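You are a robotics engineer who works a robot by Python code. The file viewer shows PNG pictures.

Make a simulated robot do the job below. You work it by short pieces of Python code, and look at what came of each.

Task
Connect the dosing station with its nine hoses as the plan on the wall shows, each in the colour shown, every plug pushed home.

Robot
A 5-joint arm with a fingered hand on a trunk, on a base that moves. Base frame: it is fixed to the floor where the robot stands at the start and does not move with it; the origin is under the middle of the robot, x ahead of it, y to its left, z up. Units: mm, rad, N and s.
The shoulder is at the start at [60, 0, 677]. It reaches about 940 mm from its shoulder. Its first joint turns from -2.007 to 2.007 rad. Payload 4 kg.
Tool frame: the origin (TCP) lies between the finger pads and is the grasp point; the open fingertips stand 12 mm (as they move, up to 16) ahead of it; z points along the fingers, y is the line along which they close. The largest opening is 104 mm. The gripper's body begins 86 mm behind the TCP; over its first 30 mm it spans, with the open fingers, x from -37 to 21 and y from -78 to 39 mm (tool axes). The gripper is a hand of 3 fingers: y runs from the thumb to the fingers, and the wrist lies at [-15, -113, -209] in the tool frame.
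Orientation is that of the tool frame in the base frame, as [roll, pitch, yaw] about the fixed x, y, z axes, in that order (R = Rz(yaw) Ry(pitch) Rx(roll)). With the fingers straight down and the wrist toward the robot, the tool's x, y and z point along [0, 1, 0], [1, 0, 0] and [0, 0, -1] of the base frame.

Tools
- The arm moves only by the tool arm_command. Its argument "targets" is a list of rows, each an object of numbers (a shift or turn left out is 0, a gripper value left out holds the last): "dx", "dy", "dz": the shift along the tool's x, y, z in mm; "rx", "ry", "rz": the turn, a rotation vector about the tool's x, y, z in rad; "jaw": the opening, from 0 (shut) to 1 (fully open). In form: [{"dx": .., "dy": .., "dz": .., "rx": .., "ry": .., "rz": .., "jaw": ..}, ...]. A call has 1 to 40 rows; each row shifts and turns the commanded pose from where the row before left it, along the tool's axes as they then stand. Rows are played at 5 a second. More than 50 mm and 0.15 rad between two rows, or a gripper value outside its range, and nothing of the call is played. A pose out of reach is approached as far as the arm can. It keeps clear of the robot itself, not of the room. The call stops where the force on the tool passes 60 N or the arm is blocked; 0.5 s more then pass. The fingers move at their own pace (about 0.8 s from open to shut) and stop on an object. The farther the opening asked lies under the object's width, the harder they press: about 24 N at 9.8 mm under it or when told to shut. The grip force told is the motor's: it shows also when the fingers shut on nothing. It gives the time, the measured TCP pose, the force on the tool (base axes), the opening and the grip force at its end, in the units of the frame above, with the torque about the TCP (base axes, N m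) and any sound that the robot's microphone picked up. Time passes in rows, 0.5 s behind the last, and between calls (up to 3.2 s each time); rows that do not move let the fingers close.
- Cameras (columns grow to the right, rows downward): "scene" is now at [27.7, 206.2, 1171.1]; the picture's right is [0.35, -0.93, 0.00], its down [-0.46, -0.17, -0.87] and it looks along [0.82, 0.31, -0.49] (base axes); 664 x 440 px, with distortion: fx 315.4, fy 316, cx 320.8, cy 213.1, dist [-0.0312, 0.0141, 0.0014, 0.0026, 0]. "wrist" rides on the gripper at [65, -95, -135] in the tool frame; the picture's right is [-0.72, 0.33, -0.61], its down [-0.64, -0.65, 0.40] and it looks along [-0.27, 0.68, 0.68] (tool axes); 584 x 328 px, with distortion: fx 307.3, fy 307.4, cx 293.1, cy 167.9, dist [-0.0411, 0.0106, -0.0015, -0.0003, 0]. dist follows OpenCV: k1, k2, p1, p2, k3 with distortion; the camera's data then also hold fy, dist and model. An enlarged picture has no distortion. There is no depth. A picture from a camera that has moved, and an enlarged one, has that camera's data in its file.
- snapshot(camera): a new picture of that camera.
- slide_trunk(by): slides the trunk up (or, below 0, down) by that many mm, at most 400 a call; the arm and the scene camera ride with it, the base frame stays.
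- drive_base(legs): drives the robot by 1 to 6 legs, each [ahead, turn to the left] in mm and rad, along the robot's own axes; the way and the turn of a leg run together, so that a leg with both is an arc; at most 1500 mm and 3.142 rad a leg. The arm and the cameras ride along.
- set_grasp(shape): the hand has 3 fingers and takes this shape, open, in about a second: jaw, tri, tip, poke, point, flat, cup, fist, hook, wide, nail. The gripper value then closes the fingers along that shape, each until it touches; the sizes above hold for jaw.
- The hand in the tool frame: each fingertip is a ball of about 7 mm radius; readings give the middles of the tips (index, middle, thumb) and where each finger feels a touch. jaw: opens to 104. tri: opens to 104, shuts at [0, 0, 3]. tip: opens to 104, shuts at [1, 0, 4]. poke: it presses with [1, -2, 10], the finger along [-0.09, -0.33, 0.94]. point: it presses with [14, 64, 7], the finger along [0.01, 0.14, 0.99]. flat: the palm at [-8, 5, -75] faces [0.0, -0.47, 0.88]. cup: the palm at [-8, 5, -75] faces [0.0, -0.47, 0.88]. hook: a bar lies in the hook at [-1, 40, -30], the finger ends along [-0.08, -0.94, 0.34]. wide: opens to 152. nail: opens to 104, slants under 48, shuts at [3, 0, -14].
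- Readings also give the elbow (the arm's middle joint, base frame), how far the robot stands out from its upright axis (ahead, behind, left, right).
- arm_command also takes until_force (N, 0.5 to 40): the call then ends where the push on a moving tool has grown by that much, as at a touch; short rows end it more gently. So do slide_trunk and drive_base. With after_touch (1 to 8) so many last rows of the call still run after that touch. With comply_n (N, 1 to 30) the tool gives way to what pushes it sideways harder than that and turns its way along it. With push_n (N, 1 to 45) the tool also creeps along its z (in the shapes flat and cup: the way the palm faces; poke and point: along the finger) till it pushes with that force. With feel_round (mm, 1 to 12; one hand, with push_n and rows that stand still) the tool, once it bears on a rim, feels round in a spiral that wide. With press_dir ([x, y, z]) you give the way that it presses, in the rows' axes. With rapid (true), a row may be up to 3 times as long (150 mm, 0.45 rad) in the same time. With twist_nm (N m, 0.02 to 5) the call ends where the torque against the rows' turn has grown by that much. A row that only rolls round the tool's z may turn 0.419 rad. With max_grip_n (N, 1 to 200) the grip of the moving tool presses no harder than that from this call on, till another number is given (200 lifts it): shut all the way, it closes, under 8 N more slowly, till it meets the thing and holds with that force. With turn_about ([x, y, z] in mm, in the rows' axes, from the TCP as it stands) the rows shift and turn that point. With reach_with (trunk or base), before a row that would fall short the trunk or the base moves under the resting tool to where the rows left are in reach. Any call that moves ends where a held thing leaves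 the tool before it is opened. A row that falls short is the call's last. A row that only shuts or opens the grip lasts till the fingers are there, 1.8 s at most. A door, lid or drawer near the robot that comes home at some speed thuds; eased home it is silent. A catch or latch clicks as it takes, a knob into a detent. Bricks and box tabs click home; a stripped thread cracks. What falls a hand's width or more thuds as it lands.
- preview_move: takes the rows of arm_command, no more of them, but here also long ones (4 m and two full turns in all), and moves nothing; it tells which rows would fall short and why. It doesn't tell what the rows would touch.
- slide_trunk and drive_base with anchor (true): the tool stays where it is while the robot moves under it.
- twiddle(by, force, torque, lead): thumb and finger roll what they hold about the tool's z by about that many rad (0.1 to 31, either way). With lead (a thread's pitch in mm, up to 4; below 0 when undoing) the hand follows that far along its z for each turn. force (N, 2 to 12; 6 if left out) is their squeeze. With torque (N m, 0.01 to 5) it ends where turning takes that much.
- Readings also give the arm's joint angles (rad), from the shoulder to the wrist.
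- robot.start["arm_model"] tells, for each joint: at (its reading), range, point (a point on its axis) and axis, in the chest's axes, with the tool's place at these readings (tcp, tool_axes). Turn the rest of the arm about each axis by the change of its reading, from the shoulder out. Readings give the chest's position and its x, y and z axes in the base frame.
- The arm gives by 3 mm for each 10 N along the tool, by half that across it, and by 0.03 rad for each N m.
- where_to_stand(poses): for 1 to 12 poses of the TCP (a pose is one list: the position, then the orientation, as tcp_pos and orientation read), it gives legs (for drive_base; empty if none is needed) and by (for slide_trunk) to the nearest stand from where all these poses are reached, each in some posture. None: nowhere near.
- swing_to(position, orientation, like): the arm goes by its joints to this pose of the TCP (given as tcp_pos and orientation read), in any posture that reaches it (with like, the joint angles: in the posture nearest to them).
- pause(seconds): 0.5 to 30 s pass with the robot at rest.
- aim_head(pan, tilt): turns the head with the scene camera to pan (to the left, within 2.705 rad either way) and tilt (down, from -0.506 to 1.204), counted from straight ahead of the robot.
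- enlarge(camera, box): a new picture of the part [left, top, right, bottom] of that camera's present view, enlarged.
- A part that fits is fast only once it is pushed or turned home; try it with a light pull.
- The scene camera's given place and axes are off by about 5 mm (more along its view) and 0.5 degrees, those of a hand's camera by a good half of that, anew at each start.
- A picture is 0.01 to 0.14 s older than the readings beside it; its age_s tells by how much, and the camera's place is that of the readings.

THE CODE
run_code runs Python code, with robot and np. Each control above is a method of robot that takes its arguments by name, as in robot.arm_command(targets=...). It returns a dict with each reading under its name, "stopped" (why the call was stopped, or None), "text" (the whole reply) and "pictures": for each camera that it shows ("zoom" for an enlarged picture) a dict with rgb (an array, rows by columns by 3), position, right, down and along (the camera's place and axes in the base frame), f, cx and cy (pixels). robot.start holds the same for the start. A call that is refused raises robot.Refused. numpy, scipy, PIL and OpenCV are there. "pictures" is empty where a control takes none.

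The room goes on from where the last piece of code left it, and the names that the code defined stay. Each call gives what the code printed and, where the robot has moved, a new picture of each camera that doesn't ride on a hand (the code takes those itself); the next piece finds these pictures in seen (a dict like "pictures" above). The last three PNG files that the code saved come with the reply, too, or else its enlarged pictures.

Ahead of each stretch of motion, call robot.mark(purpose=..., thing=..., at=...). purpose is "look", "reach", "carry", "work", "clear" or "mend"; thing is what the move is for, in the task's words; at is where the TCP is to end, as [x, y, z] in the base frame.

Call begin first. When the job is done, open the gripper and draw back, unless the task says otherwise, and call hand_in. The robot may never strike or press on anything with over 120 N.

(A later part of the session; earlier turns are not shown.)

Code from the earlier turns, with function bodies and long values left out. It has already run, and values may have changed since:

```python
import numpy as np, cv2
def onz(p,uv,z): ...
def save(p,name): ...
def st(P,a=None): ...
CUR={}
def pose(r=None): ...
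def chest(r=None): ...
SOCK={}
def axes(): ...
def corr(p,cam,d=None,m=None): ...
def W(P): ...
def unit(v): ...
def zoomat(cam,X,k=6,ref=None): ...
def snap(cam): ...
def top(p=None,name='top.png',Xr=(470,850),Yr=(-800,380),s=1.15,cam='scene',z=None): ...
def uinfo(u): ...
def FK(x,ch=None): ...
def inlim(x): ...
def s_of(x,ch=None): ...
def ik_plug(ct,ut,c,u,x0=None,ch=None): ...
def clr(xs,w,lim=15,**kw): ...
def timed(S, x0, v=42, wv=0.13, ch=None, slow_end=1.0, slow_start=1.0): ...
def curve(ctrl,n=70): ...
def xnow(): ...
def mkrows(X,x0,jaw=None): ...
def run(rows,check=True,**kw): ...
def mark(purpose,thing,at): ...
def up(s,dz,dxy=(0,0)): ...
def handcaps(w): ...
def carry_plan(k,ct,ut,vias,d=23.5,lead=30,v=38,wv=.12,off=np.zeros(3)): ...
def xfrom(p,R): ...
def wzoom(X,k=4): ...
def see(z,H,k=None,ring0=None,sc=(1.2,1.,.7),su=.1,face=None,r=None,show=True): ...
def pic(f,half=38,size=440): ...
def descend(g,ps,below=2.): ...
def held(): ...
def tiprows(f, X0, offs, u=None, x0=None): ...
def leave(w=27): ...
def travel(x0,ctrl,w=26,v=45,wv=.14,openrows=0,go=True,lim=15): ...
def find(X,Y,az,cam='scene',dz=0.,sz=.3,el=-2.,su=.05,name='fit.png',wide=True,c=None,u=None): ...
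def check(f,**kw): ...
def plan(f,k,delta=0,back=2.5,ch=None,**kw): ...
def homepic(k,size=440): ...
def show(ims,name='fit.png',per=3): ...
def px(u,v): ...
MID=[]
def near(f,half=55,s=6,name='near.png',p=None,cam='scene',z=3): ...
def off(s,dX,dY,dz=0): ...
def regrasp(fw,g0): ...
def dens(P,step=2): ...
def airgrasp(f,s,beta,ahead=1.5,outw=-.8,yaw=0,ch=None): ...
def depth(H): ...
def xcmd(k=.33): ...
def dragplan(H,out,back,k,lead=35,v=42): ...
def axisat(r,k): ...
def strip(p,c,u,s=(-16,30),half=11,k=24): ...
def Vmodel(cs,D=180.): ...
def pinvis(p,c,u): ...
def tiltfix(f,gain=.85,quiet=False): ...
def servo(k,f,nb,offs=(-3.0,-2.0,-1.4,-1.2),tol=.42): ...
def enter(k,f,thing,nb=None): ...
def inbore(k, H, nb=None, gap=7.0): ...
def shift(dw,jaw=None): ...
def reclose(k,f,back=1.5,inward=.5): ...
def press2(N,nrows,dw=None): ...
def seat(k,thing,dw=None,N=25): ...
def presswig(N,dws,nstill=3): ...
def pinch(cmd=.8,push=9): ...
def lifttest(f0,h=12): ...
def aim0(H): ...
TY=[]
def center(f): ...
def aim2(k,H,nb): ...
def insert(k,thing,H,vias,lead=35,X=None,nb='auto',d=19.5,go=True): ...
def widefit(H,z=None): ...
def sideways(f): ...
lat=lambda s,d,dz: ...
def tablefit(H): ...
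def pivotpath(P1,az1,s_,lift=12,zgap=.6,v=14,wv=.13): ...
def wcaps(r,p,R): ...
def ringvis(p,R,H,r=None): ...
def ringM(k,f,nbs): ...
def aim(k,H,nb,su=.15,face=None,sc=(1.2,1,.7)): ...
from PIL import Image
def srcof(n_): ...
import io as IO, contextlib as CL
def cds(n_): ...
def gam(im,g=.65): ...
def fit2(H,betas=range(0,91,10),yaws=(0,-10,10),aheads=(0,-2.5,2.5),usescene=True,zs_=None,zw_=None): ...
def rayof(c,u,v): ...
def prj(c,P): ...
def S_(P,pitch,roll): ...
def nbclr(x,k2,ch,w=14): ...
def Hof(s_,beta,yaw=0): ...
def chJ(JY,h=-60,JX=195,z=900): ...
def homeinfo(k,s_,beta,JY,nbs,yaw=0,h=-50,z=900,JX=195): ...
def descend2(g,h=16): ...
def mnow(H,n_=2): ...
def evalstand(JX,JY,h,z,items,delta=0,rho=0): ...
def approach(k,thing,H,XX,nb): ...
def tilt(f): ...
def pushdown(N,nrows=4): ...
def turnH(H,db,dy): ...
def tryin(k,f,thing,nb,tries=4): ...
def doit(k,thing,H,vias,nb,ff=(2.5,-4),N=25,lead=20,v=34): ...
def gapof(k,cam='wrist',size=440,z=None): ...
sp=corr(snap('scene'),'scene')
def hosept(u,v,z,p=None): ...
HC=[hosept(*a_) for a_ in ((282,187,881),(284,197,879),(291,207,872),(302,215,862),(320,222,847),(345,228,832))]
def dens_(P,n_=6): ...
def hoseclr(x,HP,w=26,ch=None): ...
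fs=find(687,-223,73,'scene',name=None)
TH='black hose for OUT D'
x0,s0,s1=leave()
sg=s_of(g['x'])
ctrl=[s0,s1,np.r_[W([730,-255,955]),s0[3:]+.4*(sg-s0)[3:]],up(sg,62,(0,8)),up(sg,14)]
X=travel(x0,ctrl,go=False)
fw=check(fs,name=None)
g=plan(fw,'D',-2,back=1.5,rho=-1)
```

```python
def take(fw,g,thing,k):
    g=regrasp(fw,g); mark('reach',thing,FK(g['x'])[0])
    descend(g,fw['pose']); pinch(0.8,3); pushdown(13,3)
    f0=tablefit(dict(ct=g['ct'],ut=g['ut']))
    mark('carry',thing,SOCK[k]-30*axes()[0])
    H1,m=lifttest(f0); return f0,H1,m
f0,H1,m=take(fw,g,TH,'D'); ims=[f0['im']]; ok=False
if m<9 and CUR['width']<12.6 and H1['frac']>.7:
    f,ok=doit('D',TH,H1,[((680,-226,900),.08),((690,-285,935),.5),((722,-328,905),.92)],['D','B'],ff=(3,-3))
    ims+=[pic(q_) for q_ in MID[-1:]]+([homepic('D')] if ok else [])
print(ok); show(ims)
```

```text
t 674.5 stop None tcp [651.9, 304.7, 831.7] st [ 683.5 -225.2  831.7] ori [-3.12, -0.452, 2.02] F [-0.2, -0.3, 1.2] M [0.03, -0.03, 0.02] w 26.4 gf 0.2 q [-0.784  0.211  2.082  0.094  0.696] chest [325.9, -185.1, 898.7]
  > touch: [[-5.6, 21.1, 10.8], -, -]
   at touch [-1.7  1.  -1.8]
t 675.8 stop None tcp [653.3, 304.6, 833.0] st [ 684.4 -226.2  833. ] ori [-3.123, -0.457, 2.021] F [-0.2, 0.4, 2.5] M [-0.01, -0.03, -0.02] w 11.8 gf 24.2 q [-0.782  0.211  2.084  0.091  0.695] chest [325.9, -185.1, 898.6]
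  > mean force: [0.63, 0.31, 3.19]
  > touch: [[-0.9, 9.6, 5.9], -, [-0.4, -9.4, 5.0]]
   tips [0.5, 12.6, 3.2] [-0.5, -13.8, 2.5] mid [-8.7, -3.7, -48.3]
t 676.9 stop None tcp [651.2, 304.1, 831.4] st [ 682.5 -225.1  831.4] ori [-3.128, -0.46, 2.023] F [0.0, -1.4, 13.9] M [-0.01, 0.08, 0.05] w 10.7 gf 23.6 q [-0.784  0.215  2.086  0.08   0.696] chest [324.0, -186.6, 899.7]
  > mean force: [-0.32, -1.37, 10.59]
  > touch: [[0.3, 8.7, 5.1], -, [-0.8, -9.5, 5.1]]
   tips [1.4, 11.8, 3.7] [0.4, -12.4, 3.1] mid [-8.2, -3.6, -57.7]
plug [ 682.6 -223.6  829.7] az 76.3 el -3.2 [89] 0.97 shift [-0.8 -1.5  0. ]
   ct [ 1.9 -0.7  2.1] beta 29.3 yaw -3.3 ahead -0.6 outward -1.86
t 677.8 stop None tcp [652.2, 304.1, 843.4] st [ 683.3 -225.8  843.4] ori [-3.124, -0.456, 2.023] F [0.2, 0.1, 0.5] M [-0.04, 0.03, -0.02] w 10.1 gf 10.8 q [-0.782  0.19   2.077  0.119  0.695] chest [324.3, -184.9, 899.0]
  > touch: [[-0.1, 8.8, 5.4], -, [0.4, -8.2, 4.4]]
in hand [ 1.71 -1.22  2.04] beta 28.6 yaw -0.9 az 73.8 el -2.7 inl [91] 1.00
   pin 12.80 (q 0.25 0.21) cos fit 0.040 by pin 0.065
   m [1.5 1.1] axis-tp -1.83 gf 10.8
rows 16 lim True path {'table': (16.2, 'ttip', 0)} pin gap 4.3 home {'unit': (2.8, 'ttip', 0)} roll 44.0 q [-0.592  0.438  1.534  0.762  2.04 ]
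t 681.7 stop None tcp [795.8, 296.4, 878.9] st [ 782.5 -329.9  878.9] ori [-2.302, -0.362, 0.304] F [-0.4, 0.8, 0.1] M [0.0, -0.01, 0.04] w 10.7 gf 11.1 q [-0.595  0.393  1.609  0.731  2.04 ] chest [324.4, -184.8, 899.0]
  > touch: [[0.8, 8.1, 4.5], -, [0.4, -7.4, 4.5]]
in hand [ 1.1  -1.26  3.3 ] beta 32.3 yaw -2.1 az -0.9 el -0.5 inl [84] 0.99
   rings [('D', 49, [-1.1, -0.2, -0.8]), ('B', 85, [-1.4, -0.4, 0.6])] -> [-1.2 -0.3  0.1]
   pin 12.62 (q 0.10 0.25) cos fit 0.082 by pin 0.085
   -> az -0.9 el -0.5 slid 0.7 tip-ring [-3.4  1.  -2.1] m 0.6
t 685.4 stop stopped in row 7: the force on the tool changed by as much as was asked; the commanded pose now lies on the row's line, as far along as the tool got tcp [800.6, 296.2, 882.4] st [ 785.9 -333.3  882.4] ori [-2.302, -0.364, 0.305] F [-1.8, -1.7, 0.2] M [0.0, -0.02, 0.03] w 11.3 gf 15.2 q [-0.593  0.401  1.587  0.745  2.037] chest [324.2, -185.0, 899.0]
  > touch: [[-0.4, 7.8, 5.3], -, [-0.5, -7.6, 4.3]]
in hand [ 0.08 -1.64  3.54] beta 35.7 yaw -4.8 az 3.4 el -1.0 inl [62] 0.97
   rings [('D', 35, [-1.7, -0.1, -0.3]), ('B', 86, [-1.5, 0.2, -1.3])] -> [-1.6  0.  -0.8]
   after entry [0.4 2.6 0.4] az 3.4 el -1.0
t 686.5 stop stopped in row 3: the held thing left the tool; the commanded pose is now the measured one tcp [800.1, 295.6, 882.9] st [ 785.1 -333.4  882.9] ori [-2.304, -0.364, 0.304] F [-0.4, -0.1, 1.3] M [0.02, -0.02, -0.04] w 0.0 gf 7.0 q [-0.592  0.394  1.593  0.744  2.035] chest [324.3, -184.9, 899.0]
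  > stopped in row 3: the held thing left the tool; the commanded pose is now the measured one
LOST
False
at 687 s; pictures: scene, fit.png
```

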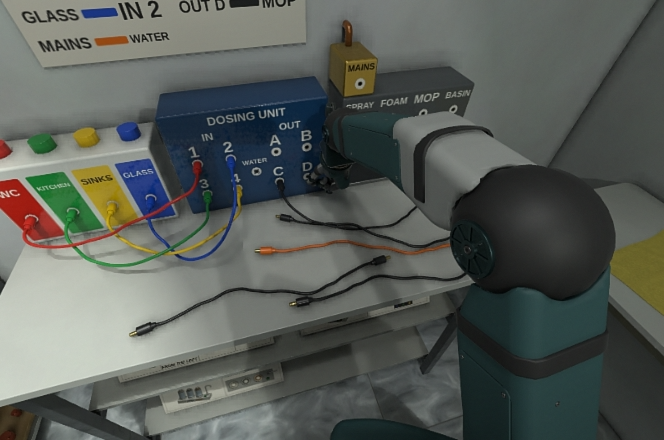

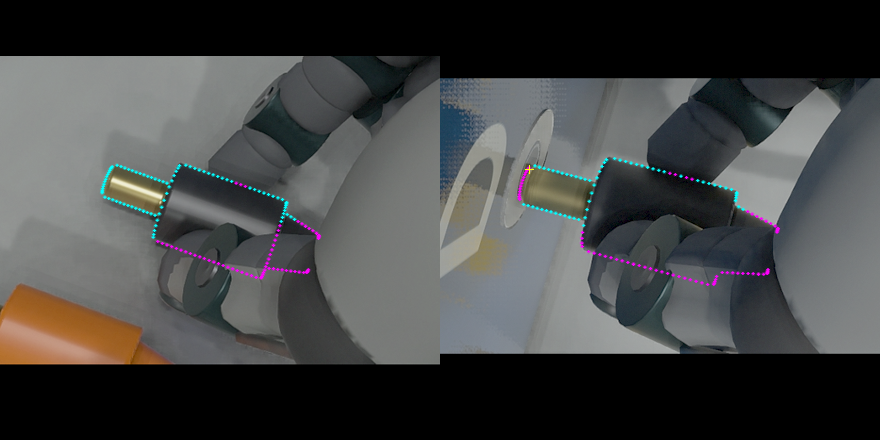

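```python
print(px(283,216).round())
top(Xr=(470,830),Yr=(-780,120),s=1.5)
zz_=zoomat('scene',W([715,-280,840]),5); save(gam(zz_['rgb'],.8),'b.png')
import time
zr=MID[0]['raw']; Hq=dict(ct=MID[0]['ct'],ut=MID[0]['ut'])
t0=time.time(); q_=see(zr,Hq,None,show=False); t1=time.time(); q2=see(zr,Hq,'D',show=False); t2=time.time(); tiltfix(q2); t3=time.time(); tiprows(q2,q2['ring']['X'],(-1.5,1,3.5),u=q2['u']); t4=time.time(); z9=wzoom(SOCK['D'],4); t5=time.time()
print(np.round(np.diff([t0,t1,t2,t3,t4,t5]),2)); print(cds('ringM')); print(srcof('wzoom')); print(srcof('trackring'))
```

```text
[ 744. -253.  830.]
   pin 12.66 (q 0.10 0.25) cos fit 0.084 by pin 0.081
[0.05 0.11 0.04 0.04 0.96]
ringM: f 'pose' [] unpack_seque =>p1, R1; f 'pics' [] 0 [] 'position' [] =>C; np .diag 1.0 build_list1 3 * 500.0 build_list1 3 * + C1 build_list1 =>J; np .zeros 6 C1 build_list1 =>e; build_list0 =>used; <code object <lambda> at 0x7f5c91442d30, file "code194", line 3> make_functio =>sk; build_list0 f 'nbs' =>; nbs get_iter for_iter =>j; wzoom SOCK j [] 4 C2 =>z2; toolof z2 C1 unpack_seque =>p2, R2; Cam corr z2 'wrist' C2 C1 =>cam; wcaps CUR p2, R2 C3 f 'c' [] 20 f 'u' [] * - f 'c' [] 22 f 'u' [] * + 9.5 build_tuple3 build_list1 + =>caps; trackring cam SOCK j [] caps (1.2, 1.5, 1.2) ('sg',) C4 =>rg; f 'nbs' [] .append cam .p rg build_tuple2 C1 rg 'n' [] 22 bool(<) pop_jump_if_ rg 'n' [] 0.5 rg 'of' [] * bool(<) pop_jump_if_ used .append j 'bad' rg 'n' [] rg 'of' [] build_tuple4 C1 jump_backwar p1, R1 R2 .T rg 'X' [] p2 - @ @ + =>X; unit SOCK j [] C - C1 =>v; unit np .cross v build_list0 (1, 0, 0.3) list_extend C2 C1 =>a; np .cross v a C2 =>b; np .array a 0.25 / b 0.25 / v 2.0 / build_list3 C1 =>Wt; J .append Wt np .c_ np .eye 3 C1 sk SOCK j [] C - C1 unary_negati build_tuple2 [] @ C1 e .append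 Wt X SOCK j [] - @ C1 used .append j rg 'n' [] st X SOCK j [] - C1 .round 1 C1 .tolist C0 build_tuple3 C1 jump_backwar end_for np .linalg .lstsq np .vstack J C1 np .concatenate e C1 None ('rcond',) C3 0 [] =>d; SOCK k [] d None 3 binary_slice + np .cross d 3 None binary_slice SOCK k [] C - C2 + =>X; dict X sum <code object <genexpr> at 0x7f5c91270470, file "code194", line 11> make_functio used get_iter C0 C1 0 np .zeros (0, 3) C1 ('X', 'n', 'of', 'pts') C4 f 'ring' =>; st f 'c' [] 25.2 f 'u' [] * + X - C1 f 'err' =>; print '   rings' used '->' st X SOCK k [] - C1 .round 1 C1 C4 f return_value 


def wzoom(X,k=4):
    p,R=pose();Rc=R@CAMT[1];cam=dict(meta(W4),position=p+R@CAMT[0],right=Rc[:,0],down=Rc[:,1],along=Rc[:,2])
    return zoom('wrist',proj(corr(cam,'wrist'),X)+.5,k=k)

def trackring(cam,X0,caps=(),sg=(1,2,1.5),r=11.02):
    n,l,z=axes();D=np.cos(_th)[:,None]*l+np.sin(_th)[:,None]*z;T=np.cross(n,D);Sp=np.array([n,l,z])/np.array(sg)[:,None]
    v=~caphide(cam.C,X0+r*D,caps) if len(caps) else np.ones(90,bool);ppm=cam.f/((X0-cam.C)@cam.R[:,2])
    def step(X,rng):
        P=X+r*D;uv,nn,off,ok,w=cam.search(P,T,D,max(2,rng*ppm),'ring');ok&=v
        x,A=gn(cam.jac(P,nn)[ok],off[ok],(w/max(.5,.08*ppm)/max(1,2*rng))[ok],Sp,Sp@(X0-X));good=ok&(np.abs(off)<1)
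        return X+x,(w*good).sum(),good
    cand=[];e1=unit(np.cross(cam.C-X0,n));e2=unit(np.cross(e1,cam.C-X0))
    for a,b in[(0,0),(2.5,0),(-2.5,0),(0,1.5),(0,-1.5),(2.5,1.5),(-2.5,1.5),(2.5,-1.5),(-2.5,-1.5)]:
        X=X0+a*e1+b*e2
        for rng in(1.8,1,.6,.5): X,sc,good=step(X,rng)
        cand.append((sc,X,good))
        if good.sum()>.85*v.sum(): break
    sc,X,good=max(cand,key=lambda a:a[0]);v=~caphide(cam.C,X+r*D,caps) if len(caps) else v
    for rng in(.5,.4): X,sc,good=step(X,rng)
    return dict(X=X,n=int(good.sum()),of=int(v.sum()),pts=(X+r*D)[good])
at 687 s; pictures: top.png, b.png
```

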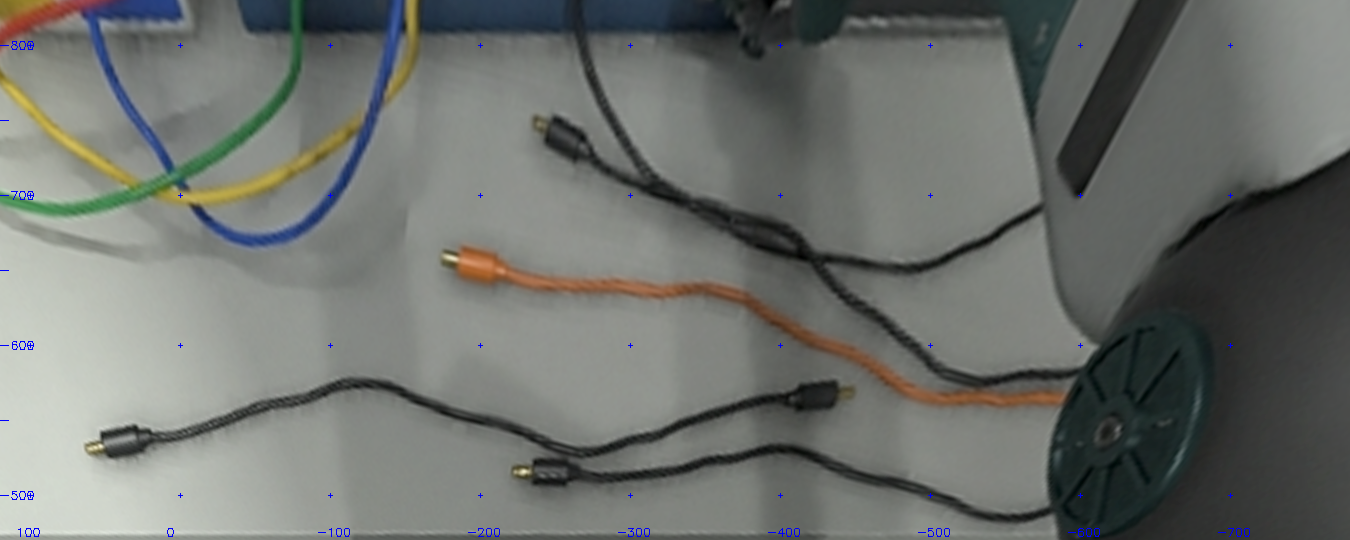

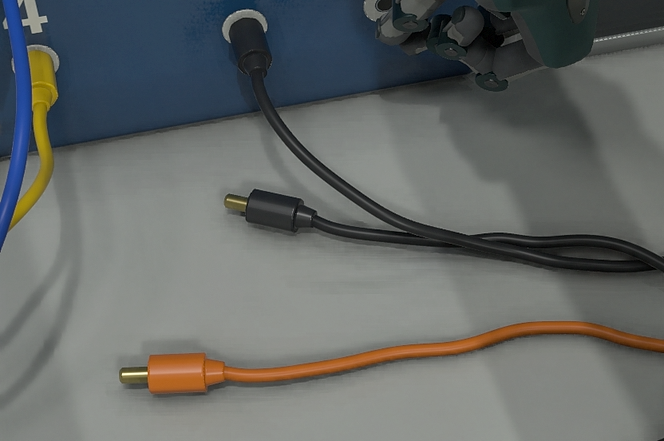

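```python
fs=find(741,-256,57,'scene',name=None)
z_=robot.snapshot(camera='wrist'); Image.fromarray(gam(z_['pictures']['wrist']['rgb'],.7)).resize((1168,656)).save('c.png')
cz=corr(zz_,'scene')
HC=[st(onz(cz,(u_,v_),z)) for u_,v_,z in ((256,72,881),(268,112,879),(300,155,873),(350,195,863),(400,223,852),(470,246,840),(560,262,828))]; print(np.round(HC))
for dl in (0,4,8):
    g=plan(fs,'D',dl,back=0,rho=-1); print(hoseclr(g['x'],HC))
show([fs['im']])
```

```text
plug [ 738.1 -256.2  829.7] az 56.6 el -2.7 [149] 0.99 shift [-2.9 -0.2  0. ]
[[ 779. -259.  881.]
 [ 753. -260.  879.]
 [ 727. -269.  873.]
 [ 707. -287.  863.]
 [ 694. -307.  852.]
 [ 683. -337.  840.]
 [ 673. -378.  828.]]
grasp [-0.699  0.298  2.094 -0.18   1.006] s 1.0 beta 45.3 True {'table': (0.3, 'ttip', 0)} | home [-0.597  0.367  1.726  0.443  2.184] True roll 49.0 {'unit': (-1.0, 'ttip', 0)}
[(9.0, 'thenar'), (10.7, 'm2'), (13.3, 'palm')]
grasp [-0.701  0.299  2.03  -0.044  0.895] s 1.0 beta 38.8 True {'table': (0.4, 'ttip', 0)} | home [-0.592  0.397  1.639  0.58   2.078] True roll 46.0 {'unit': (-1.0, 'ttip', 0)}
[(8.6, 'thenar'), (9.0, 'm2'), (14.6, 'tprox')]
grasp [-0.703  0.308  1.976  0.058  0.793] s 1.0 beta 33.4 True {'table': (0.4, 'ttip', 0), 'plug C': (19.5, 'prox', 0)} | home [-0.588  0.43   1.559  0.696  2.   ] True roll 43.0 {'unit': (-1.0, 'ttip', 0)}
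[(8.2, 'm2'), (8.4, 'thenar'), (13.4, 'tprox')]
at 687 s; pictures: c.png, fit.png
```

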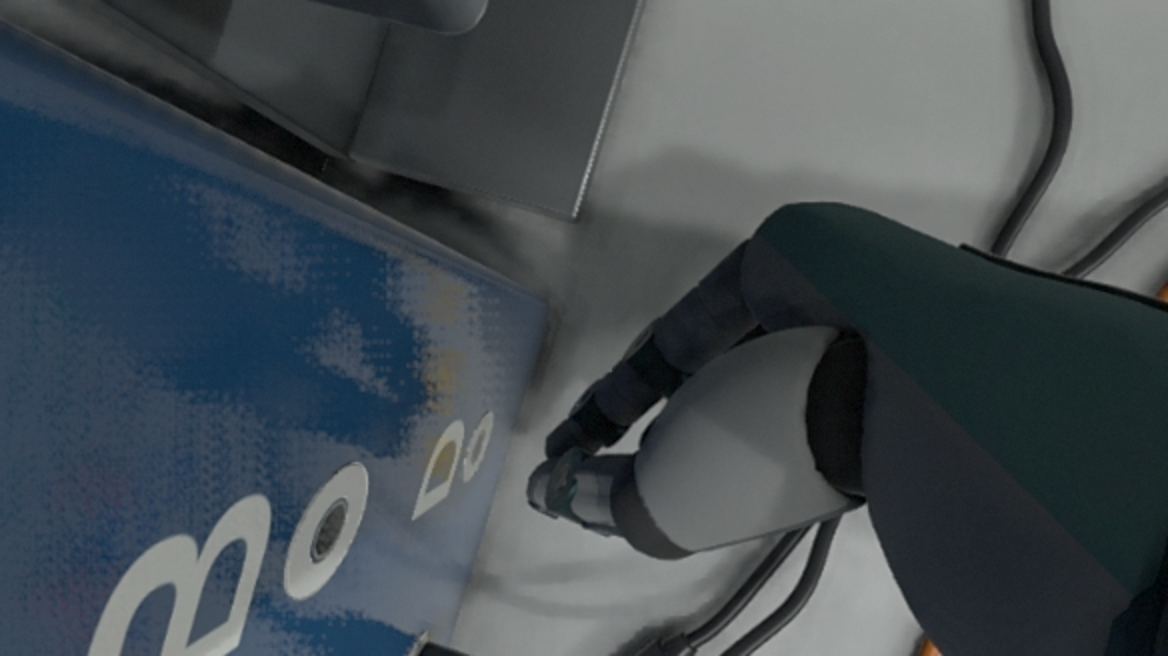

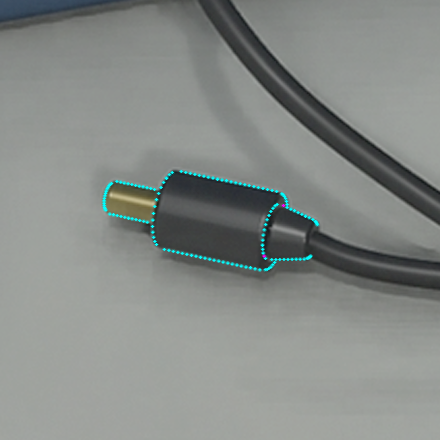

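```python
g=plan(fs,'D',7,back=0,rho=-1); sg=s_of(g['x'])
x0=xnow(); s0=s_of(x0)
ctrl=[s0,np.r_[W([765,-345,878]),s0[3:]+.35*(sg-s0)[3:]],off(sg,14,-88,22),off(sg,8,-45,15),up(sg,14)]
X=timed(curve(ctrl,80),x0,v=16,wv=.13)
print(len(X),clr(X,26,15),[hoseclr(x,HC)[0] for x in X[::2]])
mark('mend',TH+', left plug',sg[:3])
r=run(mkrows(X,x0,26))
z_=robot.snapshot(camera='wrist'); Image.fromarray(gam(z_['pictures']['wrist']['rgb'],.7)).resize((1168,656)).save('c.png')
zz_=zoomat('scene',W([725,-260,850]),6); save(gam(zz_['rgb'],.7),'b.png')
fw=check(fs,name=None); show([fw['im']])
```

```text
grasp [-0.702  0.305  1.989  0.035  0.817] s 1.0 beta 34.7 True {'table': (0.4, 'ttip', 0)} | home [-0.589  0.421  1.579  0.669  2.017] True roll 44.0 {'unit': (-1.0, 'ttip', 0)}
19 {'table': (14.4, 'ttip', 18)} [(48.0, 'ttip'), (49.9, 'ttip'), (52.7, 'ttip'), (47.5, 'tprox'), (38.2, 'tprox'), (25.3, 'tprox'), (1.9, 'tprox'), (-6.2, 'tprox'), (2.3, 'm2'), (-2.3, 'm2')]
t 690.8 stop None tcp [714.1, 317.6, 846.1] st [ 737.6 -258.4  846.1] ori [-3.116, -0.563, 1.847] F [2.1, 0.4, 1.0] M [0.0, 0.04, 0.0] w 25.8 gf 0.0 q [-0.705  0.279  1.977  0.073  0.824] chest [324.4, -185.0, 899.0]
plug [ 736.5 -253.1  829.7] az 48.9 el -1.7 [69] 0.91 shift [-1.7  3.1 -0. ]
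at 691 s; pictures: scene, c.png, b.png, fit.png
```

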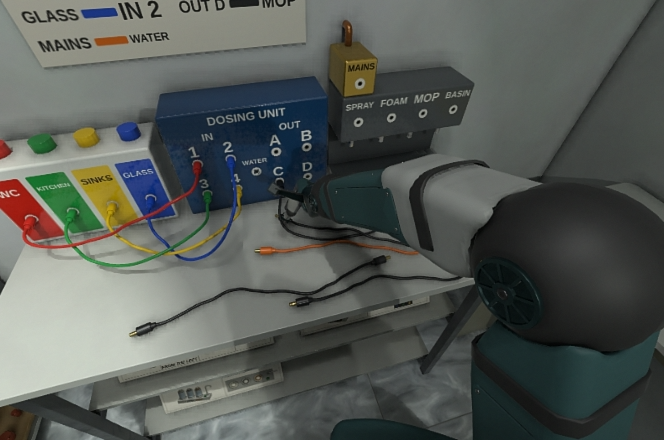

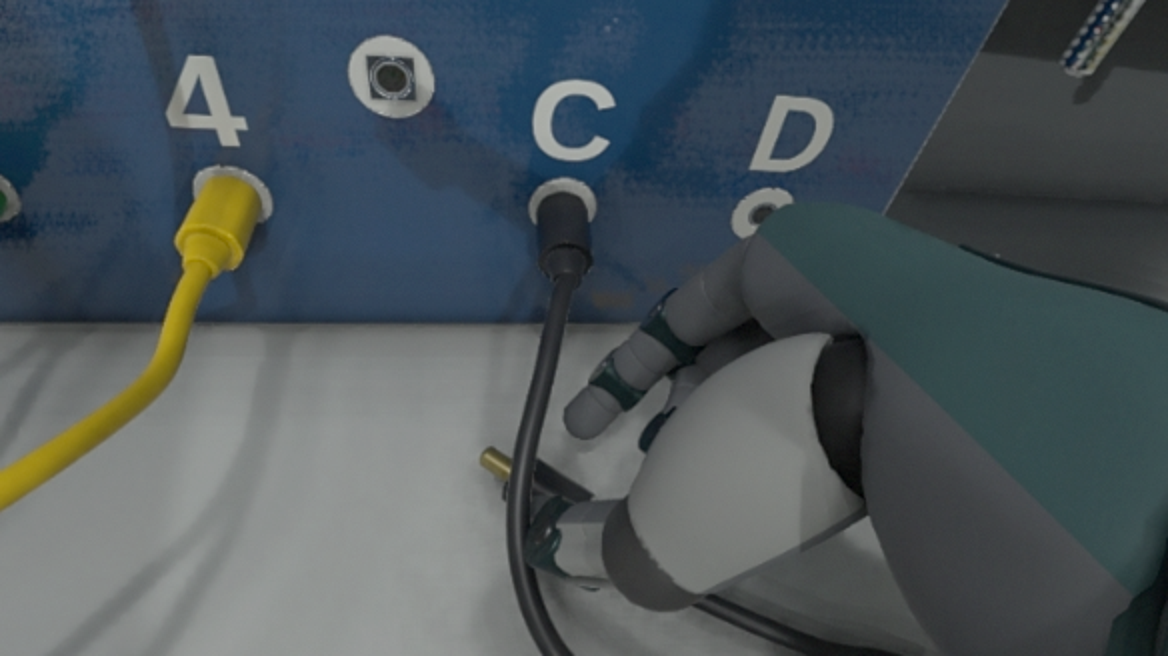

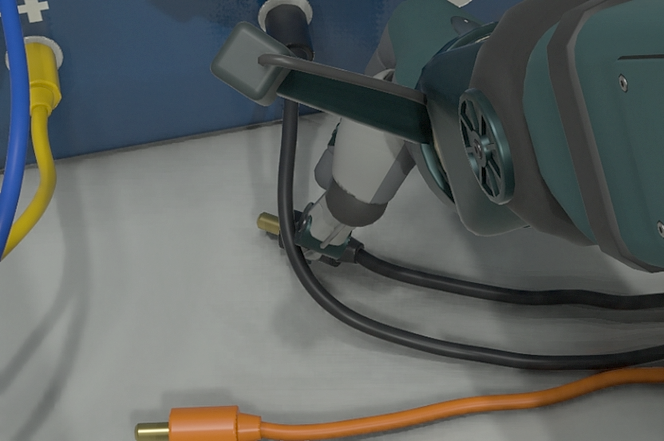

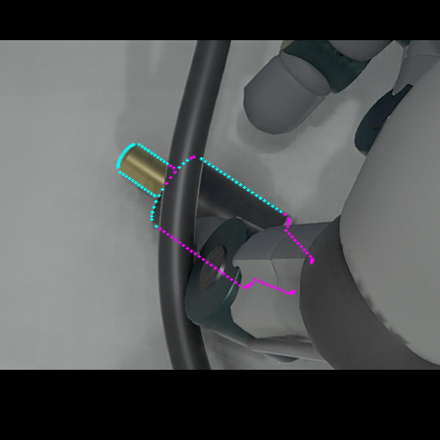

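```python
def tiprows2(f,X0,pts,u,x0=None):
    n,l,z=axes(); ch=chest(); x0=xfrom(*f['pose']) if x0 is None else x0; x=x0; X=[]
    for o,dy,dz in pts:
        x,e=ik_plug(f['ct'],f['ut'],X0+o*n+dy*l+dz*z-25.2*u,u,x,ch); assert e<.1 and inlim(x),(x,e); X.append(x)
    return mkrows(X,x0)
def quickaim(k,H,face=None,dz0=-.2,su=.1,sc=(1.2,1.,.7),wide=True):
    p,R=pose(); z=wzoom(p+R@(H['ct']+8*H['ut']),3.6)
    f=see(z,H,k,su=su,face=face,sc=sc,show=False)
    if f['frac']<.7 and wide and face is None:
        with CL.redirect_stdout(IO.StringIO()): Hw_=widefit(H,z)
        f=see(z,Hw_,k,su=su,sc=sc,show=False)
    rg=f['ring']; v=unit(rg['X']-f['cam'].C)
    if abs(v[2])>.6: rg['X']=rg['X']+.7*v*(SOCK[k][2]+dz0-rg['X'][2])/v[2]
    if H['ut'][0]>0 and face is None:
        with CL.redirect_stdout(IO.StringIO()): c2,cs,q1,q2=tiltfix(f)
        c2-=.005
        if max(q1,q2)>.2 and min(q1,q2)>.06 and abs(c2-cs)<.09:
            v=unit(f['c']-f['pics'][0]['position']); a=unit(f['u']-(f['u']@v)*v); c2=(c2+cs)/2; f['u']=a*np.sqrt(1-c2*c2)+c2*v; f['ut']=f['pose'][1].T@f['u']
    center(f); f['err']=st(f['c']+25.2*f['u']-rg['X'])
    print('   aim t',CUR['t'],f['ct'].round(1),'b %.0f y %.0f'%(np.degrees(np.arctan2(f['ut'][2],abs(f['ut'][0]))),np.degrees(np.arcsin(f['ut'][1]))),uinfo(f['u']),'fit %.2f'%f['frac'],'ring',st(rg['X']-SOCK[k]).round(1),rg['n'],'err',f['err'].round(1))
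    MID.append(f); return f
def fastin(k,H,thing,side=1,tries=4,drift=1.2):
    n,l,z=axes(); del MID[:]; f=quickaim(k,H); mark('work',thing,SOCK[k]-14*n)
    for i in range(tries):
        if not held() or f['frac']<.62 or f['ring']['n']<22: print('LOST OR BAD FIT'); return f,False
        e=f['err']; ta=tilt(f); u=f['u']
        if ta>4: u=unit(u+(n-u)*min((ta-2.5)/ta,6./ta))
        if ta>11 or np.hypot(*e[1:])>7:
            run(tiprows(f,f['ring']['X'],(min(e[0],-2.5),),u=unit(.8*n+.2*f['u'])),check=False); f=quickaim(k,f); continue
        d=side; a=drift if i==0 else .6*drift; yc=.7*25*(u@l); zc=.5*25*(u@z)
        pts=[(-1.4,-d*(a+1.6),0),(1.1,-d*(a+1.5),0),(1.6,-d*(a+.6),0),(1.9,-d*(a-.3),0),(2.2,-d*(a-1.1),0),(4,yc,zc),(6.5,yc,zc),(8.5,yc,zc)]
        if e[0]<-4.5 or np.hypot(*e[1:])>3.5: pts=[(-2.5,pts[0][1],0)]+pts
        r=run(tiprows2(f,f['ring']['X'],pts,u),check=False,until_force=5)
        if not held(): print('LOST'); return f,False
        f=quickaim(k,f,face=f['ring']['X'],sc=(1.3,1,.6),su=.08)
        if f['err'][0]>2.6 and f['frac']>.62: return f,True
    return f,False
def doit2(k,thing,H,vias,ff=(3,-4),N=25,lead=20,v=34,XX=None):
    del TY[:]; center(H); Hf=turnH(H,*ff); Hf['ct']=Hf['ct']+.8*unit([-H['ut'][2],0,H['ut'][0]])*np.sign(H['ut'][0])*(H['ut'][0]>0)
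    x0,X=carry_plan(k,Hf['ct'],Hf['ut'],vias,d=17.5,lead=lead,v=v,wv=.14)
    assert min([v_[0] for v_ in clr(X[3:],14,20).values()]+[20])>2 and all(inlim(x) for x in X)
    mark('carry',thing,FK(X[-1])[0]); r=run(mkrows(X,x0),check=False)
    if not held(): print('LOST ON THE WAY'); return None,False
    f,ok=fastin(k,Hf,thing,side=1 if H['ut'][0]>0 else -1)
    if ok: ok=seat(k,thing,None,N=N)
    return f,ok
g=plan(fw,'D',7,back=0,rho=-1)
f0,H1,m=take(fw,g,TH,'D'); ims=[f0['im']]; ok=False
if m<9 and CUR['width']<12.8 and H1['frac']>.6:
    f,ok=doit2('D',TH,H1,[((734,-290,843),.05),((728,-335,850),.35),((735,-338,880),.85)],ff=(3,-6),lead=16)
    ims+=[pic(q_) for q_ in MID[-2:]]+([homepic('D')] if ok else [])
print(ok); show(ims,per=2)
```

```text
grasp [-0.705  0.297  2.114 -0.221  1.035] s 1.0 beta 46.1 True {'table': (0.2, 'ttip', 0)} | home [-0.598  0.364  1.736  0.426  2.199] True roll 50.0 {'unit': (-1.1, 'ttip', 0)}
t 692.5 stop None tcp [709.4, 319.4, 831.0] st [ 735.4 -253.9  831. ] ori [-3.124, -0.775, 1.726] F [2.0, 0.0, 1.4] M [-0.03, 0.04, 0.04] w 27.5 gf 0.0 q [-0.709  0.297  2.117 -0.229  1.03 ] chest [324.4, -185.0, 899.0]
  > touch: [-, -, [-6.5, -22.7, 11.0]]
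   at touch [ 0.8  1.1 -1.8]
t 694.0 stop None tcp [709.1, 318.9, 830.8] st [ 734.8 -254.1  830.8] ori [-3.127, -0.775, 1.727] F [-0.1, 0.3, 1.4] M [0.01, 0.05, 0.02] w 12.9 gf 18.1 q [-0.709  0.298  2.117 -0.23   1.03 ] chest [324.2, -185.0, 899.0]
  > mean force: [0.49, -0.54, 2.35]
  > touch: [[1.4, 8.2, 3.8], -, [0.4, -9.7, 4.0]]
   tips [2.3, 12.1, 3.6] [1.2, -14.3, 2.6] mid [-8.5, -2.6, -48.8]
t 695.1 stop None tcp [709.4, 318.5, 830.7] st [ 734.8 -254.6  830.7] ori [-3.132, -0.78, 1.732] F [0.0, -0.7, 13.3] M [0.05, -0.01, 0.01] w 9.0 gf 24.5 q [-0.709  0.304  2.121 -0.244  1.03 ] chest [324.7, -186.8, 898.1]
  > mean force: [0.34, -0.94, 8.91]
  > touch: [[0.0, 7.7, 6.2], -, [1.4, -10.3, 4.1]]
   tips [0.7, 11.4, 4.4] [2.5, -14.6, 3.1] mid [-9.9, -2.6, -58.1]
plug [ 734.6 -253.   829.7] az 53.5 el -1.1 [76] 0.92 shift [-1.6 -0.6  0. ]
   ct [ 0.6 -1.1  2.4] beta 45.7 yaw 2.6 ahead 0.6 outward -0.81
t 696.0 stop None tcp [708.6, 317.9, 841.1] st [ 733.8 -254.4  841.1] ori [-3.128, -0.775, 1.731] F [-0.5, -0.1, -0.9] M [0.02, 0.0, 0.0] w 9.0 gf 10.8 q [-0.707  0.278  2.112 -0.202  1.028] chest [325.3, -185.4, 898.3]
  > touch: [[1.2, 8.3, 3.6], -, [-0.6, -8.7, 4.0]]
in hand [-0.03 -1.48  1.89] beta 46.4 yaw 0.1 az 56.2 el -2.1 inl [68] 0.86
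   pin 10.14 (q 0.21 0.20) cos fit 0.299 by pin 0.310
   m [-0.6  1. ] axis-tp -0.72 gf 10.8
rows 15 lim True path {'table': (8.7, 'ttip', 0), 'unit': (18.1, 'ttip', 14)} pin gap 4.3 home {'unit': (0.6, 'ttip', 0)} roll 54.0 q [-0.607  0.362  1.728  0.473  2.343]
t 699.6 stop None tcp [797.2, 296.9, 882.5] st [ 783.9 -330.5  882.5] ori [-2.062, -0.402, -0.043] F [-0.6, -0.6, -0.3] M [0.02, -0.01, -0.01] w 9.7 gf 11.2 q [-0.611  0.319  1.789  0.447  2.349] chest [325.3, -185.4, 898.3]
  > touch: [[1.3, 8.0, 4.1], -, [-1.2, -9.0, 3.3]]
   aim t 699.6 [-0.6 -1.   2.4] b 52 y -5 az 1.9 el -1.4 fit 0.97 ring [-0.1  0.4  0.1] 47 err [-2.4  1.   1.1]
t 702.8 stop stopped in row 8: the force on the tool changed by as much as was asked; the commanded pose now lies on the row's line, as far along as the tool got tcp [804.0, 300.3, 881.5] st [ 791.2 -332.7  881.5] ori [-2.062, -0.402, -0.045] F [1.3, 1.4, 0.8] M [0.03, -0.04, 0.0] w 7.3 gf 21.5 q [-0.609  0.342  1.763  0.454  2.347] chest [325.4, -185.3, 898.3]
  > touch: [[0.4, 6.6, 3.7], -, [-0.7, -8.7, 2.4]]
   aim t 702.8 [-0.6 -1.3  2.2] b 52 y -5 az 1.1 el -1.2 fit 0.96 ring [-1.3 -0.9 -0.3] 50 err [ 5.7  0.3 -0.5]
t 704.8 stop None tcp [811.5, 306.4, 881.7] st [ 800.8 -333.4  881.7] ori [-2.068, -0.4, -0.043] F [-11.8, -14.3, 3.8] M [0.02, 0.09, -0.01] w 7.3 gf 23.9 q [-0.606  0.377  1.709  0.48   2.346] chest [323.9, -186.2, 898.2]
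  > mean force: [-8.7, -10.0, 1.63]
  > touch: [[0.1, 8.2, 3.8], -, [-2.6, -9.0, 2.7]]
  > heard: snap
   tips [0.9, 11.5, 3.9] [-3.3, -13.0, 2.3] mid [-8.2, -1.6, -58.7]
t 706.1 stop None tcp [810.2, 307.0, 879.4] st [ 800.3 -332.   879.4] ori [-2.061, -0.404, -0.045] F [6.5, 3.0, 0.9] M [0.01, -0.02, -0.01] w 7.4 gf 23.5 q [-0.607  0.36   1.735  0.461  2.347] chest [325.9, -185.1, 899.5]
  > mean force: [1.67, 0.19, 1.38]
  > touch: [[1.8, 6.5, 4.1], -, [-1.4, -9.9, 3.7]]
   tips [0.9, 11.5, 3.9] [-1.8, -14.1, 2.8] mid [-8.2, -1.6, -58.7]
    pull 6.8
t 708.3 stop None tcp [810.0, 307.1, 879.8] st [ 800.2 -331.8  879.8] ori [-2.063, -0.403, -0.043] F [-0.1, 0.4, -0.6] M [0.03, -0.02, -0.04] w 26.1 gf 0.1 q [-0.607  0.361  1.73   0.466  2.347] chest [325.4, -185.3, 899.5]
  > mean force: [0.64, 0.17, 0.02]
True
at 708 s; pictures: scene, fit.png
```

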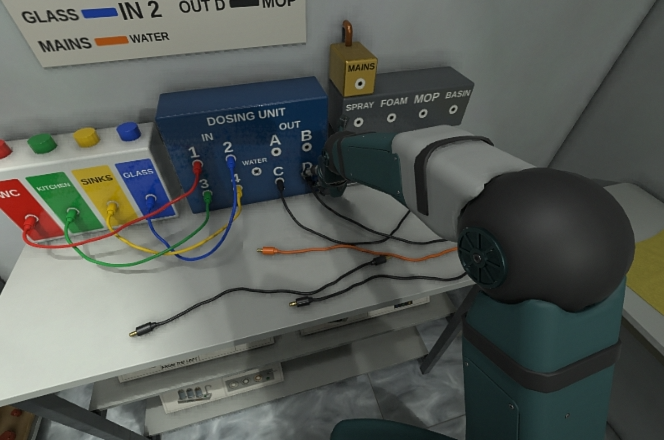

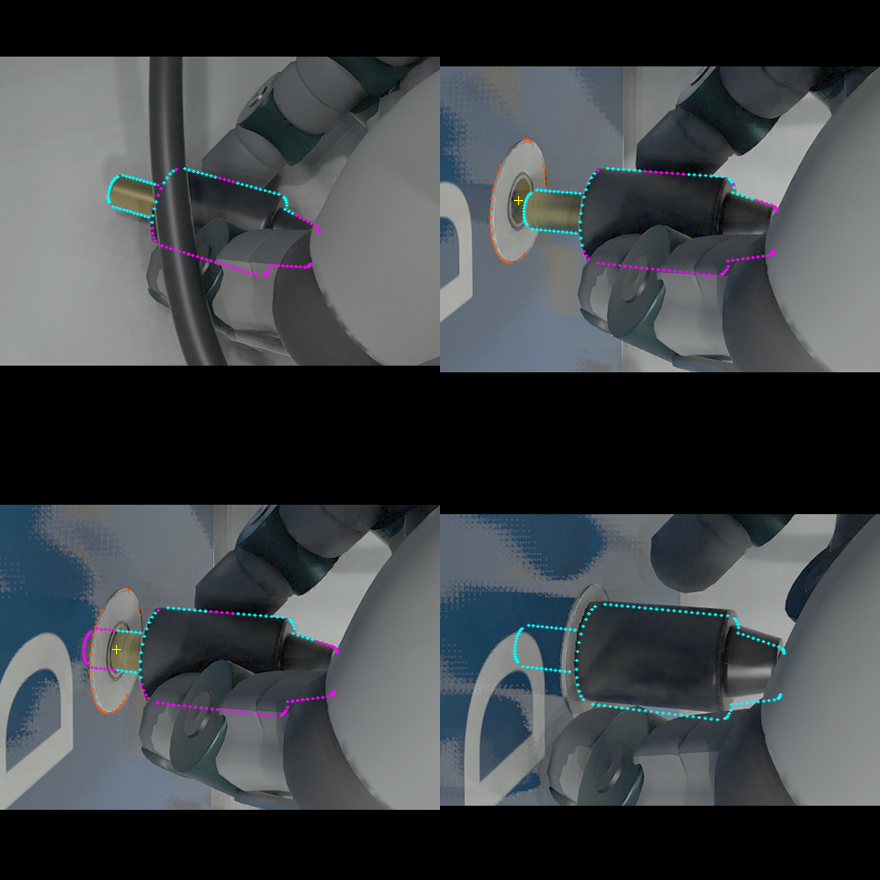

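```python
top(Xr=(470,830),Yr=(-780,120),s=1.5)
P_=px(268,250); print(P_.round()); fs=find(P_[0],P_[1],82,'scene',name=None); TH='orange hose for WATER'
for dl in (0,-4): g=plan(fs,'WATER',dl,back=0,rho=-1)
show([fs['im'],near(fs,half=50,s=4.4)])
for k_ in ('C','D'): gapof(k_,'scene')
_=gapof('D')
```

```text
[ 652. -203.  830.]
plug [ 651.9 -202.6  829.7] az 70.6 el -2.9 [136] 1.0 shift [-0.6 -0.1  0. ]
grasp [-0.832  0.14   2.225 -0.041  0.827] s 1.0 beta 35.4 True {'table': (0.4, 'ttip', 0)} | home [-0.783  0.428  1.471  0.745  2.248] True roll 50.0 {'unit': (-1.0, 'ttip', 0), 'plug C': (12.8, 'prox', 0)}
grasp [-0.83   0.136  2.279 -0.153  0.932] s 1.0 beta 41.1 True {'table': (0.4, 'ttip', 0)} | home [-0.788  0.392  1.56   0.616  2.345] True roll 54.0 {'unit': (-1.0, 'ttip', 0), 'plug C': (9.2, 'prox', 0)}
C gap to SOCK 1.5 to ring 1.6 [115] 0.99 ring [0.1 0.1 0.5] 63 63
D gap to SOCK 1.5 to ring 1.6 [91] 0.78 ring [0.  0.  0.2] 28 63
D gap to SOCK 0.6 to ring 0.9 [36] 1.0 ring [ 0.2 -0.8  1.1] 28 44
at 708 s; pictures: top.png, fit.png
```

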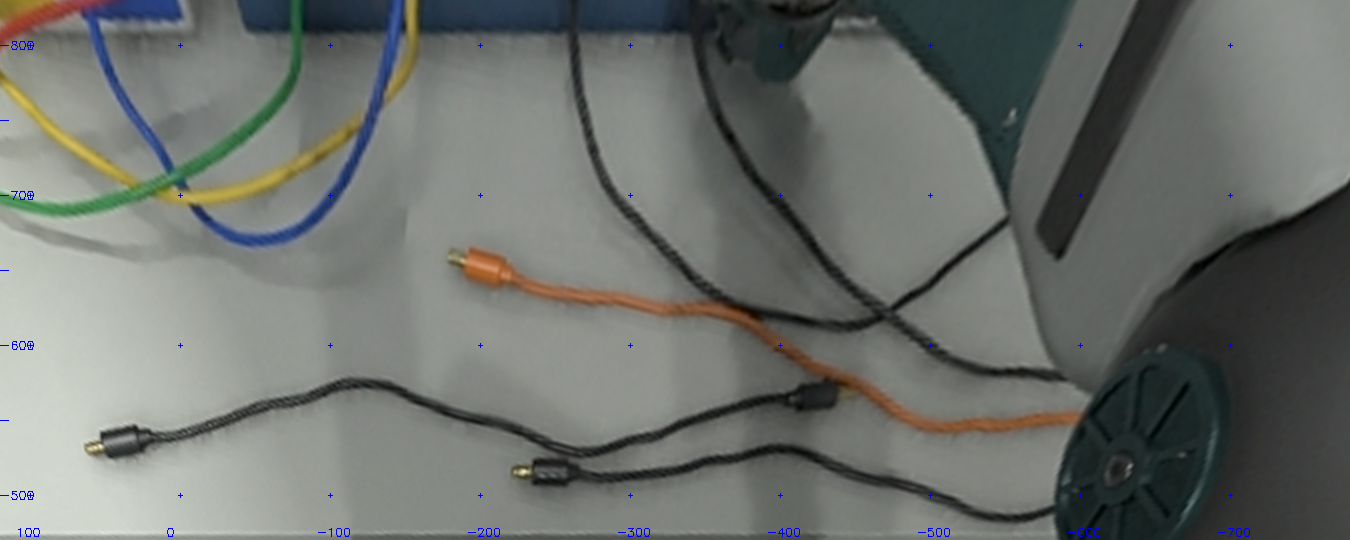

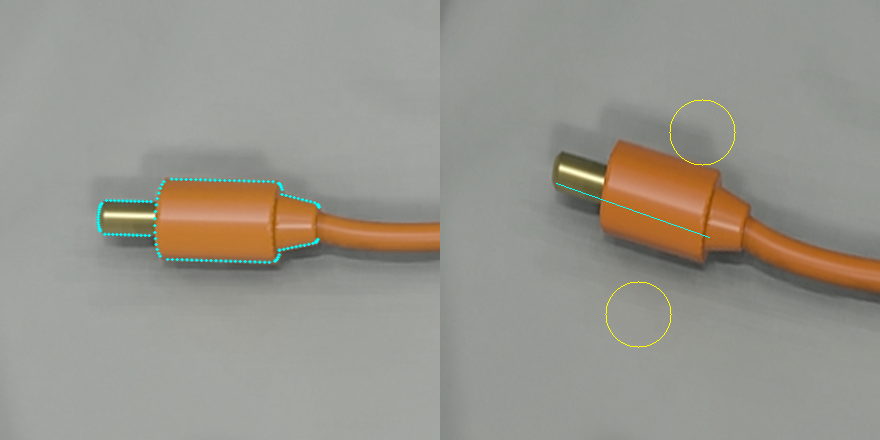

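```python
g=plan(fs,'WATER',5,back=0,rho=-1)
x0,s0,s1=leave(); sg=s_of(g['x']); print(st(s1[:3]-s0[:3]).round())
ctrl=[s0,s1,np.r_[W([715,-300,965]),s0[3:]+.45*(sg-s0)[3:]],up(sg,62,(0,-5)),up(sg,14)]
mark('reach',TH+', left plug',sg[:3]); travel(x0,ctrl)
fw=check(fs,name=None); g=plan(fw,'WATER',5,back=0,rho=-1); show([fw['im']])
```

```text
grasp [-0.836  0.15   2.169  0.062  0.706] s 1.0 beta 29.5 True {'table': (0.3, 'ttip', 0)} | home [-0.779  0.475  1.366  0.883  2.157] True roll 47.0 {'unit': (-1.0, 'ttip', 0), 'plug C': (16.4, 'prox', 0)}
[-14. -28.  26.]
rows 18 lim True {'unit': (2.0, 'ttip', 0), 'plug D': (2.0, 'ttip', 0), 'table': (14.3, 'ttip', 17)}
t 712.5 stop None tcp [612.8, 297.6, 845.6] st [ 650.1 -203.5  845.6] ori [-3.119, -0.465, 2.061] F [-0.1, -0.6, 0.2] M [0.02, 0.02, 0.01] w 25.7 gf 0.0 q [-0.836  0.117  2.159  0.105  0.712] chest [325.4, -185.3, 899.5]
plug [ 651.1 -203.4  829.7] az 71.1 el -3.2 [86] 1.0 shift [-0.8 -0.7  0. ]
grasp [-0.836  0.148  2.168  0.07   0.696] s 1.0 beta 29.2 True {'table': (0.3, 'ttip', 0)} | home [-0.779  0.478  1.361  0.889  2.153] True roll 47.0 {'unit': (-1.0, 'ttip', 0), 'plug C': (16.6, 'prox', 0)}
at 713 s; pictures: scene, fit.png
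```

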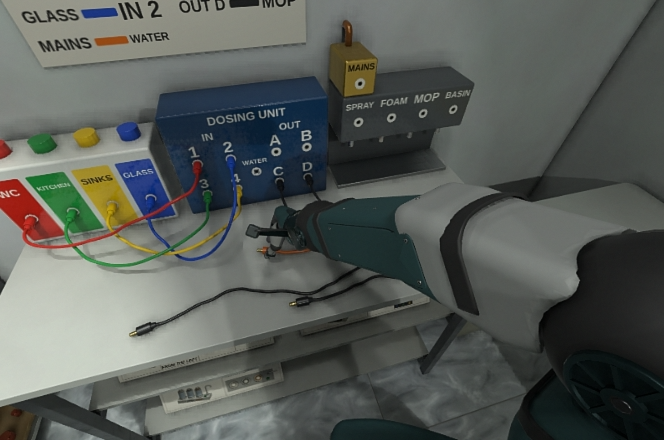

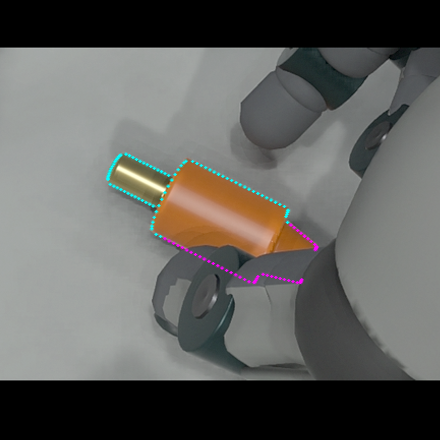

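```python
f0,H1,m=take(fw,g,TH,'WATER'); ims=[f0['im']]; ok=False
if m<9 and CUR['width']<12.8 and H1['frac']>.6:
    f,ok=doit2('WATER',TH,H1,[((655,-205,893),.15),((700,-212,922),.75)],ff=(5,-6),lead=22)
    ims+=[pic(q_) for q_ in MID[-2:]]+([homepic('WATER')] if ok else [])
print(ok); show(ims,per=2)
```

```text
t 714.2 stop None tcp [612.8, 298.2, 832.3] st [ 650.5 -203.1  832.3] ori [-3.125, -0.458, 2.081] F [0.6, 0.0, 0.9] M [-0.02, -0.01, 0.0] w 25.8 gf 0.1 q [-0.84   0.15   2.166  0.066  0.695] chest [325.4, -185.4, 899.5]
  > touch: [[-4.9, 21.7, 11.8], -, -]
   at touch [ 0.3  1.8 -1.2]
t 715.5 stop None tcp [613.8, 298.4, 831.9] st [ 651.4 -203.6  831.9] ori [-3.127, -0.459, 2.078] F [0.0, -0.5, 2.3] M [0.02, 0.02, 0.0] w 12.6 gf 17.4 q [-0.84   0.152  2.168  0.063  0.696] chest [325.4, -185.4, 899.5]
  > mean force: [0.53, 0.31, 2.44]
  > touch: [[0.7, 6.9, 4.5], -, [-0.9, -10.9, 4.6]]
   tips [1.2, 10.9, 4.7] [-0.4, -15.5, 2.9] mid [-8.7, -5.0, -48.1]
t 716.5 stop None tcp [611.9, 298.8, 831.7] st [ 650.3 -202.   831.7] ori [-3.128, -0.461, 2.079] F [1.4, -2.1, 13.0] M [-0.12, 0.07, 0.05] w 10.7 gf 24.2 q [-0.841  0.154  2.168  0.058  0.7  ] chest [324.7, -186.7, 898.3]
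  > mean force: [0.06, -1.76, 10.1]
  > touch: [[0.8, 7.7, 4.1], -, [-2.1, -10.4, 4.8]]
   tips [1.2, 10.9, 4.7] [0.2, -14.1, 0.9] mid [-8.6, -2.7, -57.3]
plug [ 649.  -202.4  829.7] az 75.5 el -3.1 [86] 1.0 shift [-1.7 -2.1  0. ]
   ct [ 0.6 -1.8  2.1] beta 29.4 yaw 0.5 ahead 0.4 outward -1.23
t 717.3 stop None tcp [613.3, 298.5, 841.2] st [ 651.1 -203.2  841.2] ori [-3.127, -0.459, 2.078] F [0.1, 0.7, -0.6] M [0.02, -0.01, -0.01] w 10.1 gf 11.1 q [-0.838  0.133  2.159  0.091  0.696] chest [325.0, -185.9, 898.0]
  > touch: [[0.2, 7.3, 4.7], -, [-0.3, -8.3, 3.9]]
in hand [ 0.65 -2.3   2.13] beta 29.6 yaw 2.9 az 73.2 el -3.4 inl [83] 1.00
   pin 12.40 (q 0.42 0.22) cos fit 0.083 by pin 0.106
   m [0.5 0.8] axis-tp -1.22 gf 11.1
rows 17 lim True path {'table': (12.3, 'ttip', 0), 'plug C': (18.1, 'prox', 16), 'unit': (19.8, 'ttip', 16)} pin gap 4.3 home {'unit': (2.3, 'ttip', 0), 'plug C': (12.2, 'prox', 0)} roll 51.0 q [-0.785  0.432  1.453  0.789  2.283]
t 721.5 stop stopped in row 17: the held thing left the tool; the commanded pose is now the measured one tcp [710.9, 380.4, 920.5] st [ 778.3 -210.5  920.5] ori [-2.176, -0.346, 0.237] F [-0.1, 0.3, 0.1] M [0.01, 0.0, 0.02] w 0.0 gf 0.1 q [-0.796  0.375  1.541  0.757  2.288] chest [325.1, -185.8, 898.1]
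  > stopped in row 17: the held thing left the tool; the commanded pose is now the measured one
LOST ON THE WAY
False
at 721 s; pictures: scene, fit.png
```

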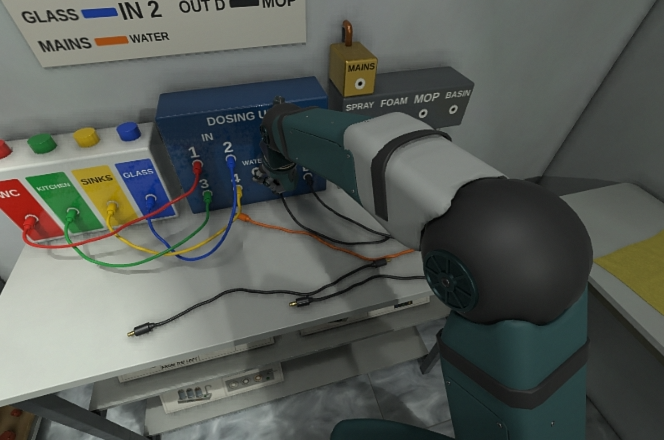

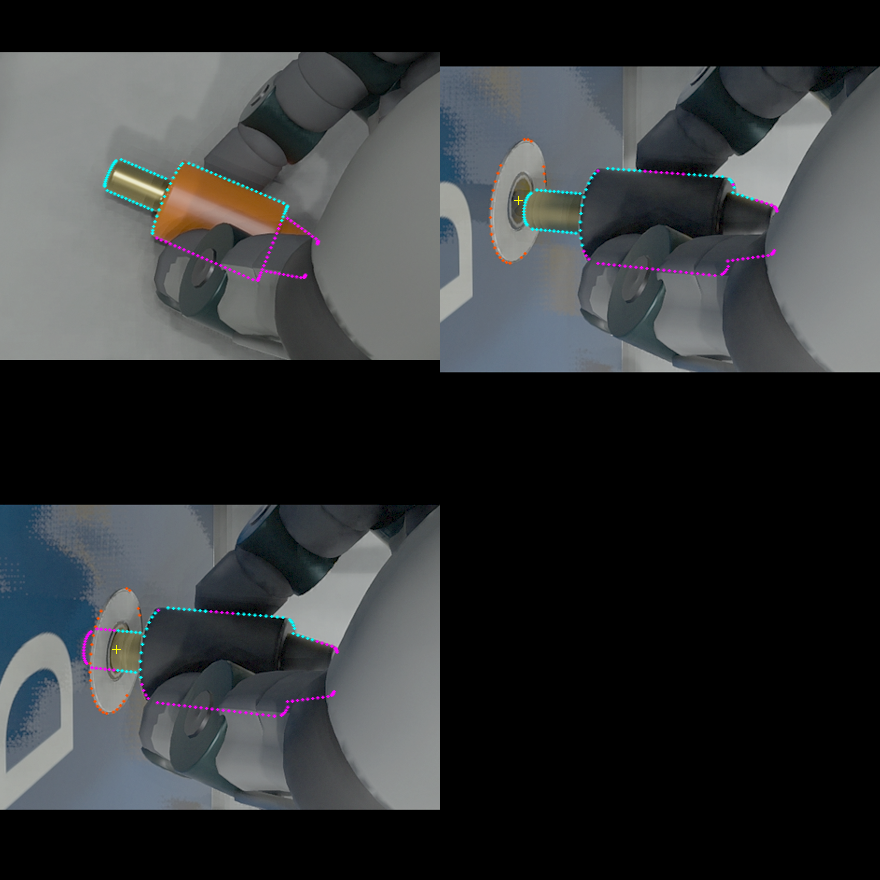

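```python
P_=px(245,216); print(P_.round())
top(Xr=(470,830),Yr=(-780,120),s=1.5)
zz_=zoomat('scene',W([735,-180,850]),5); save(gam(zz_['rgb'],.8),'b.png')
z_=robot.snapshot(camera='wrist'); Image.fromarray(gam(z_['pictures']['wrist']['rgb'],.7)).resize((1168,656)).save('c.png')
```

```text
[ 767. -165.  830.]
at 721 s; pictures: top.png, b.png, c.png
```

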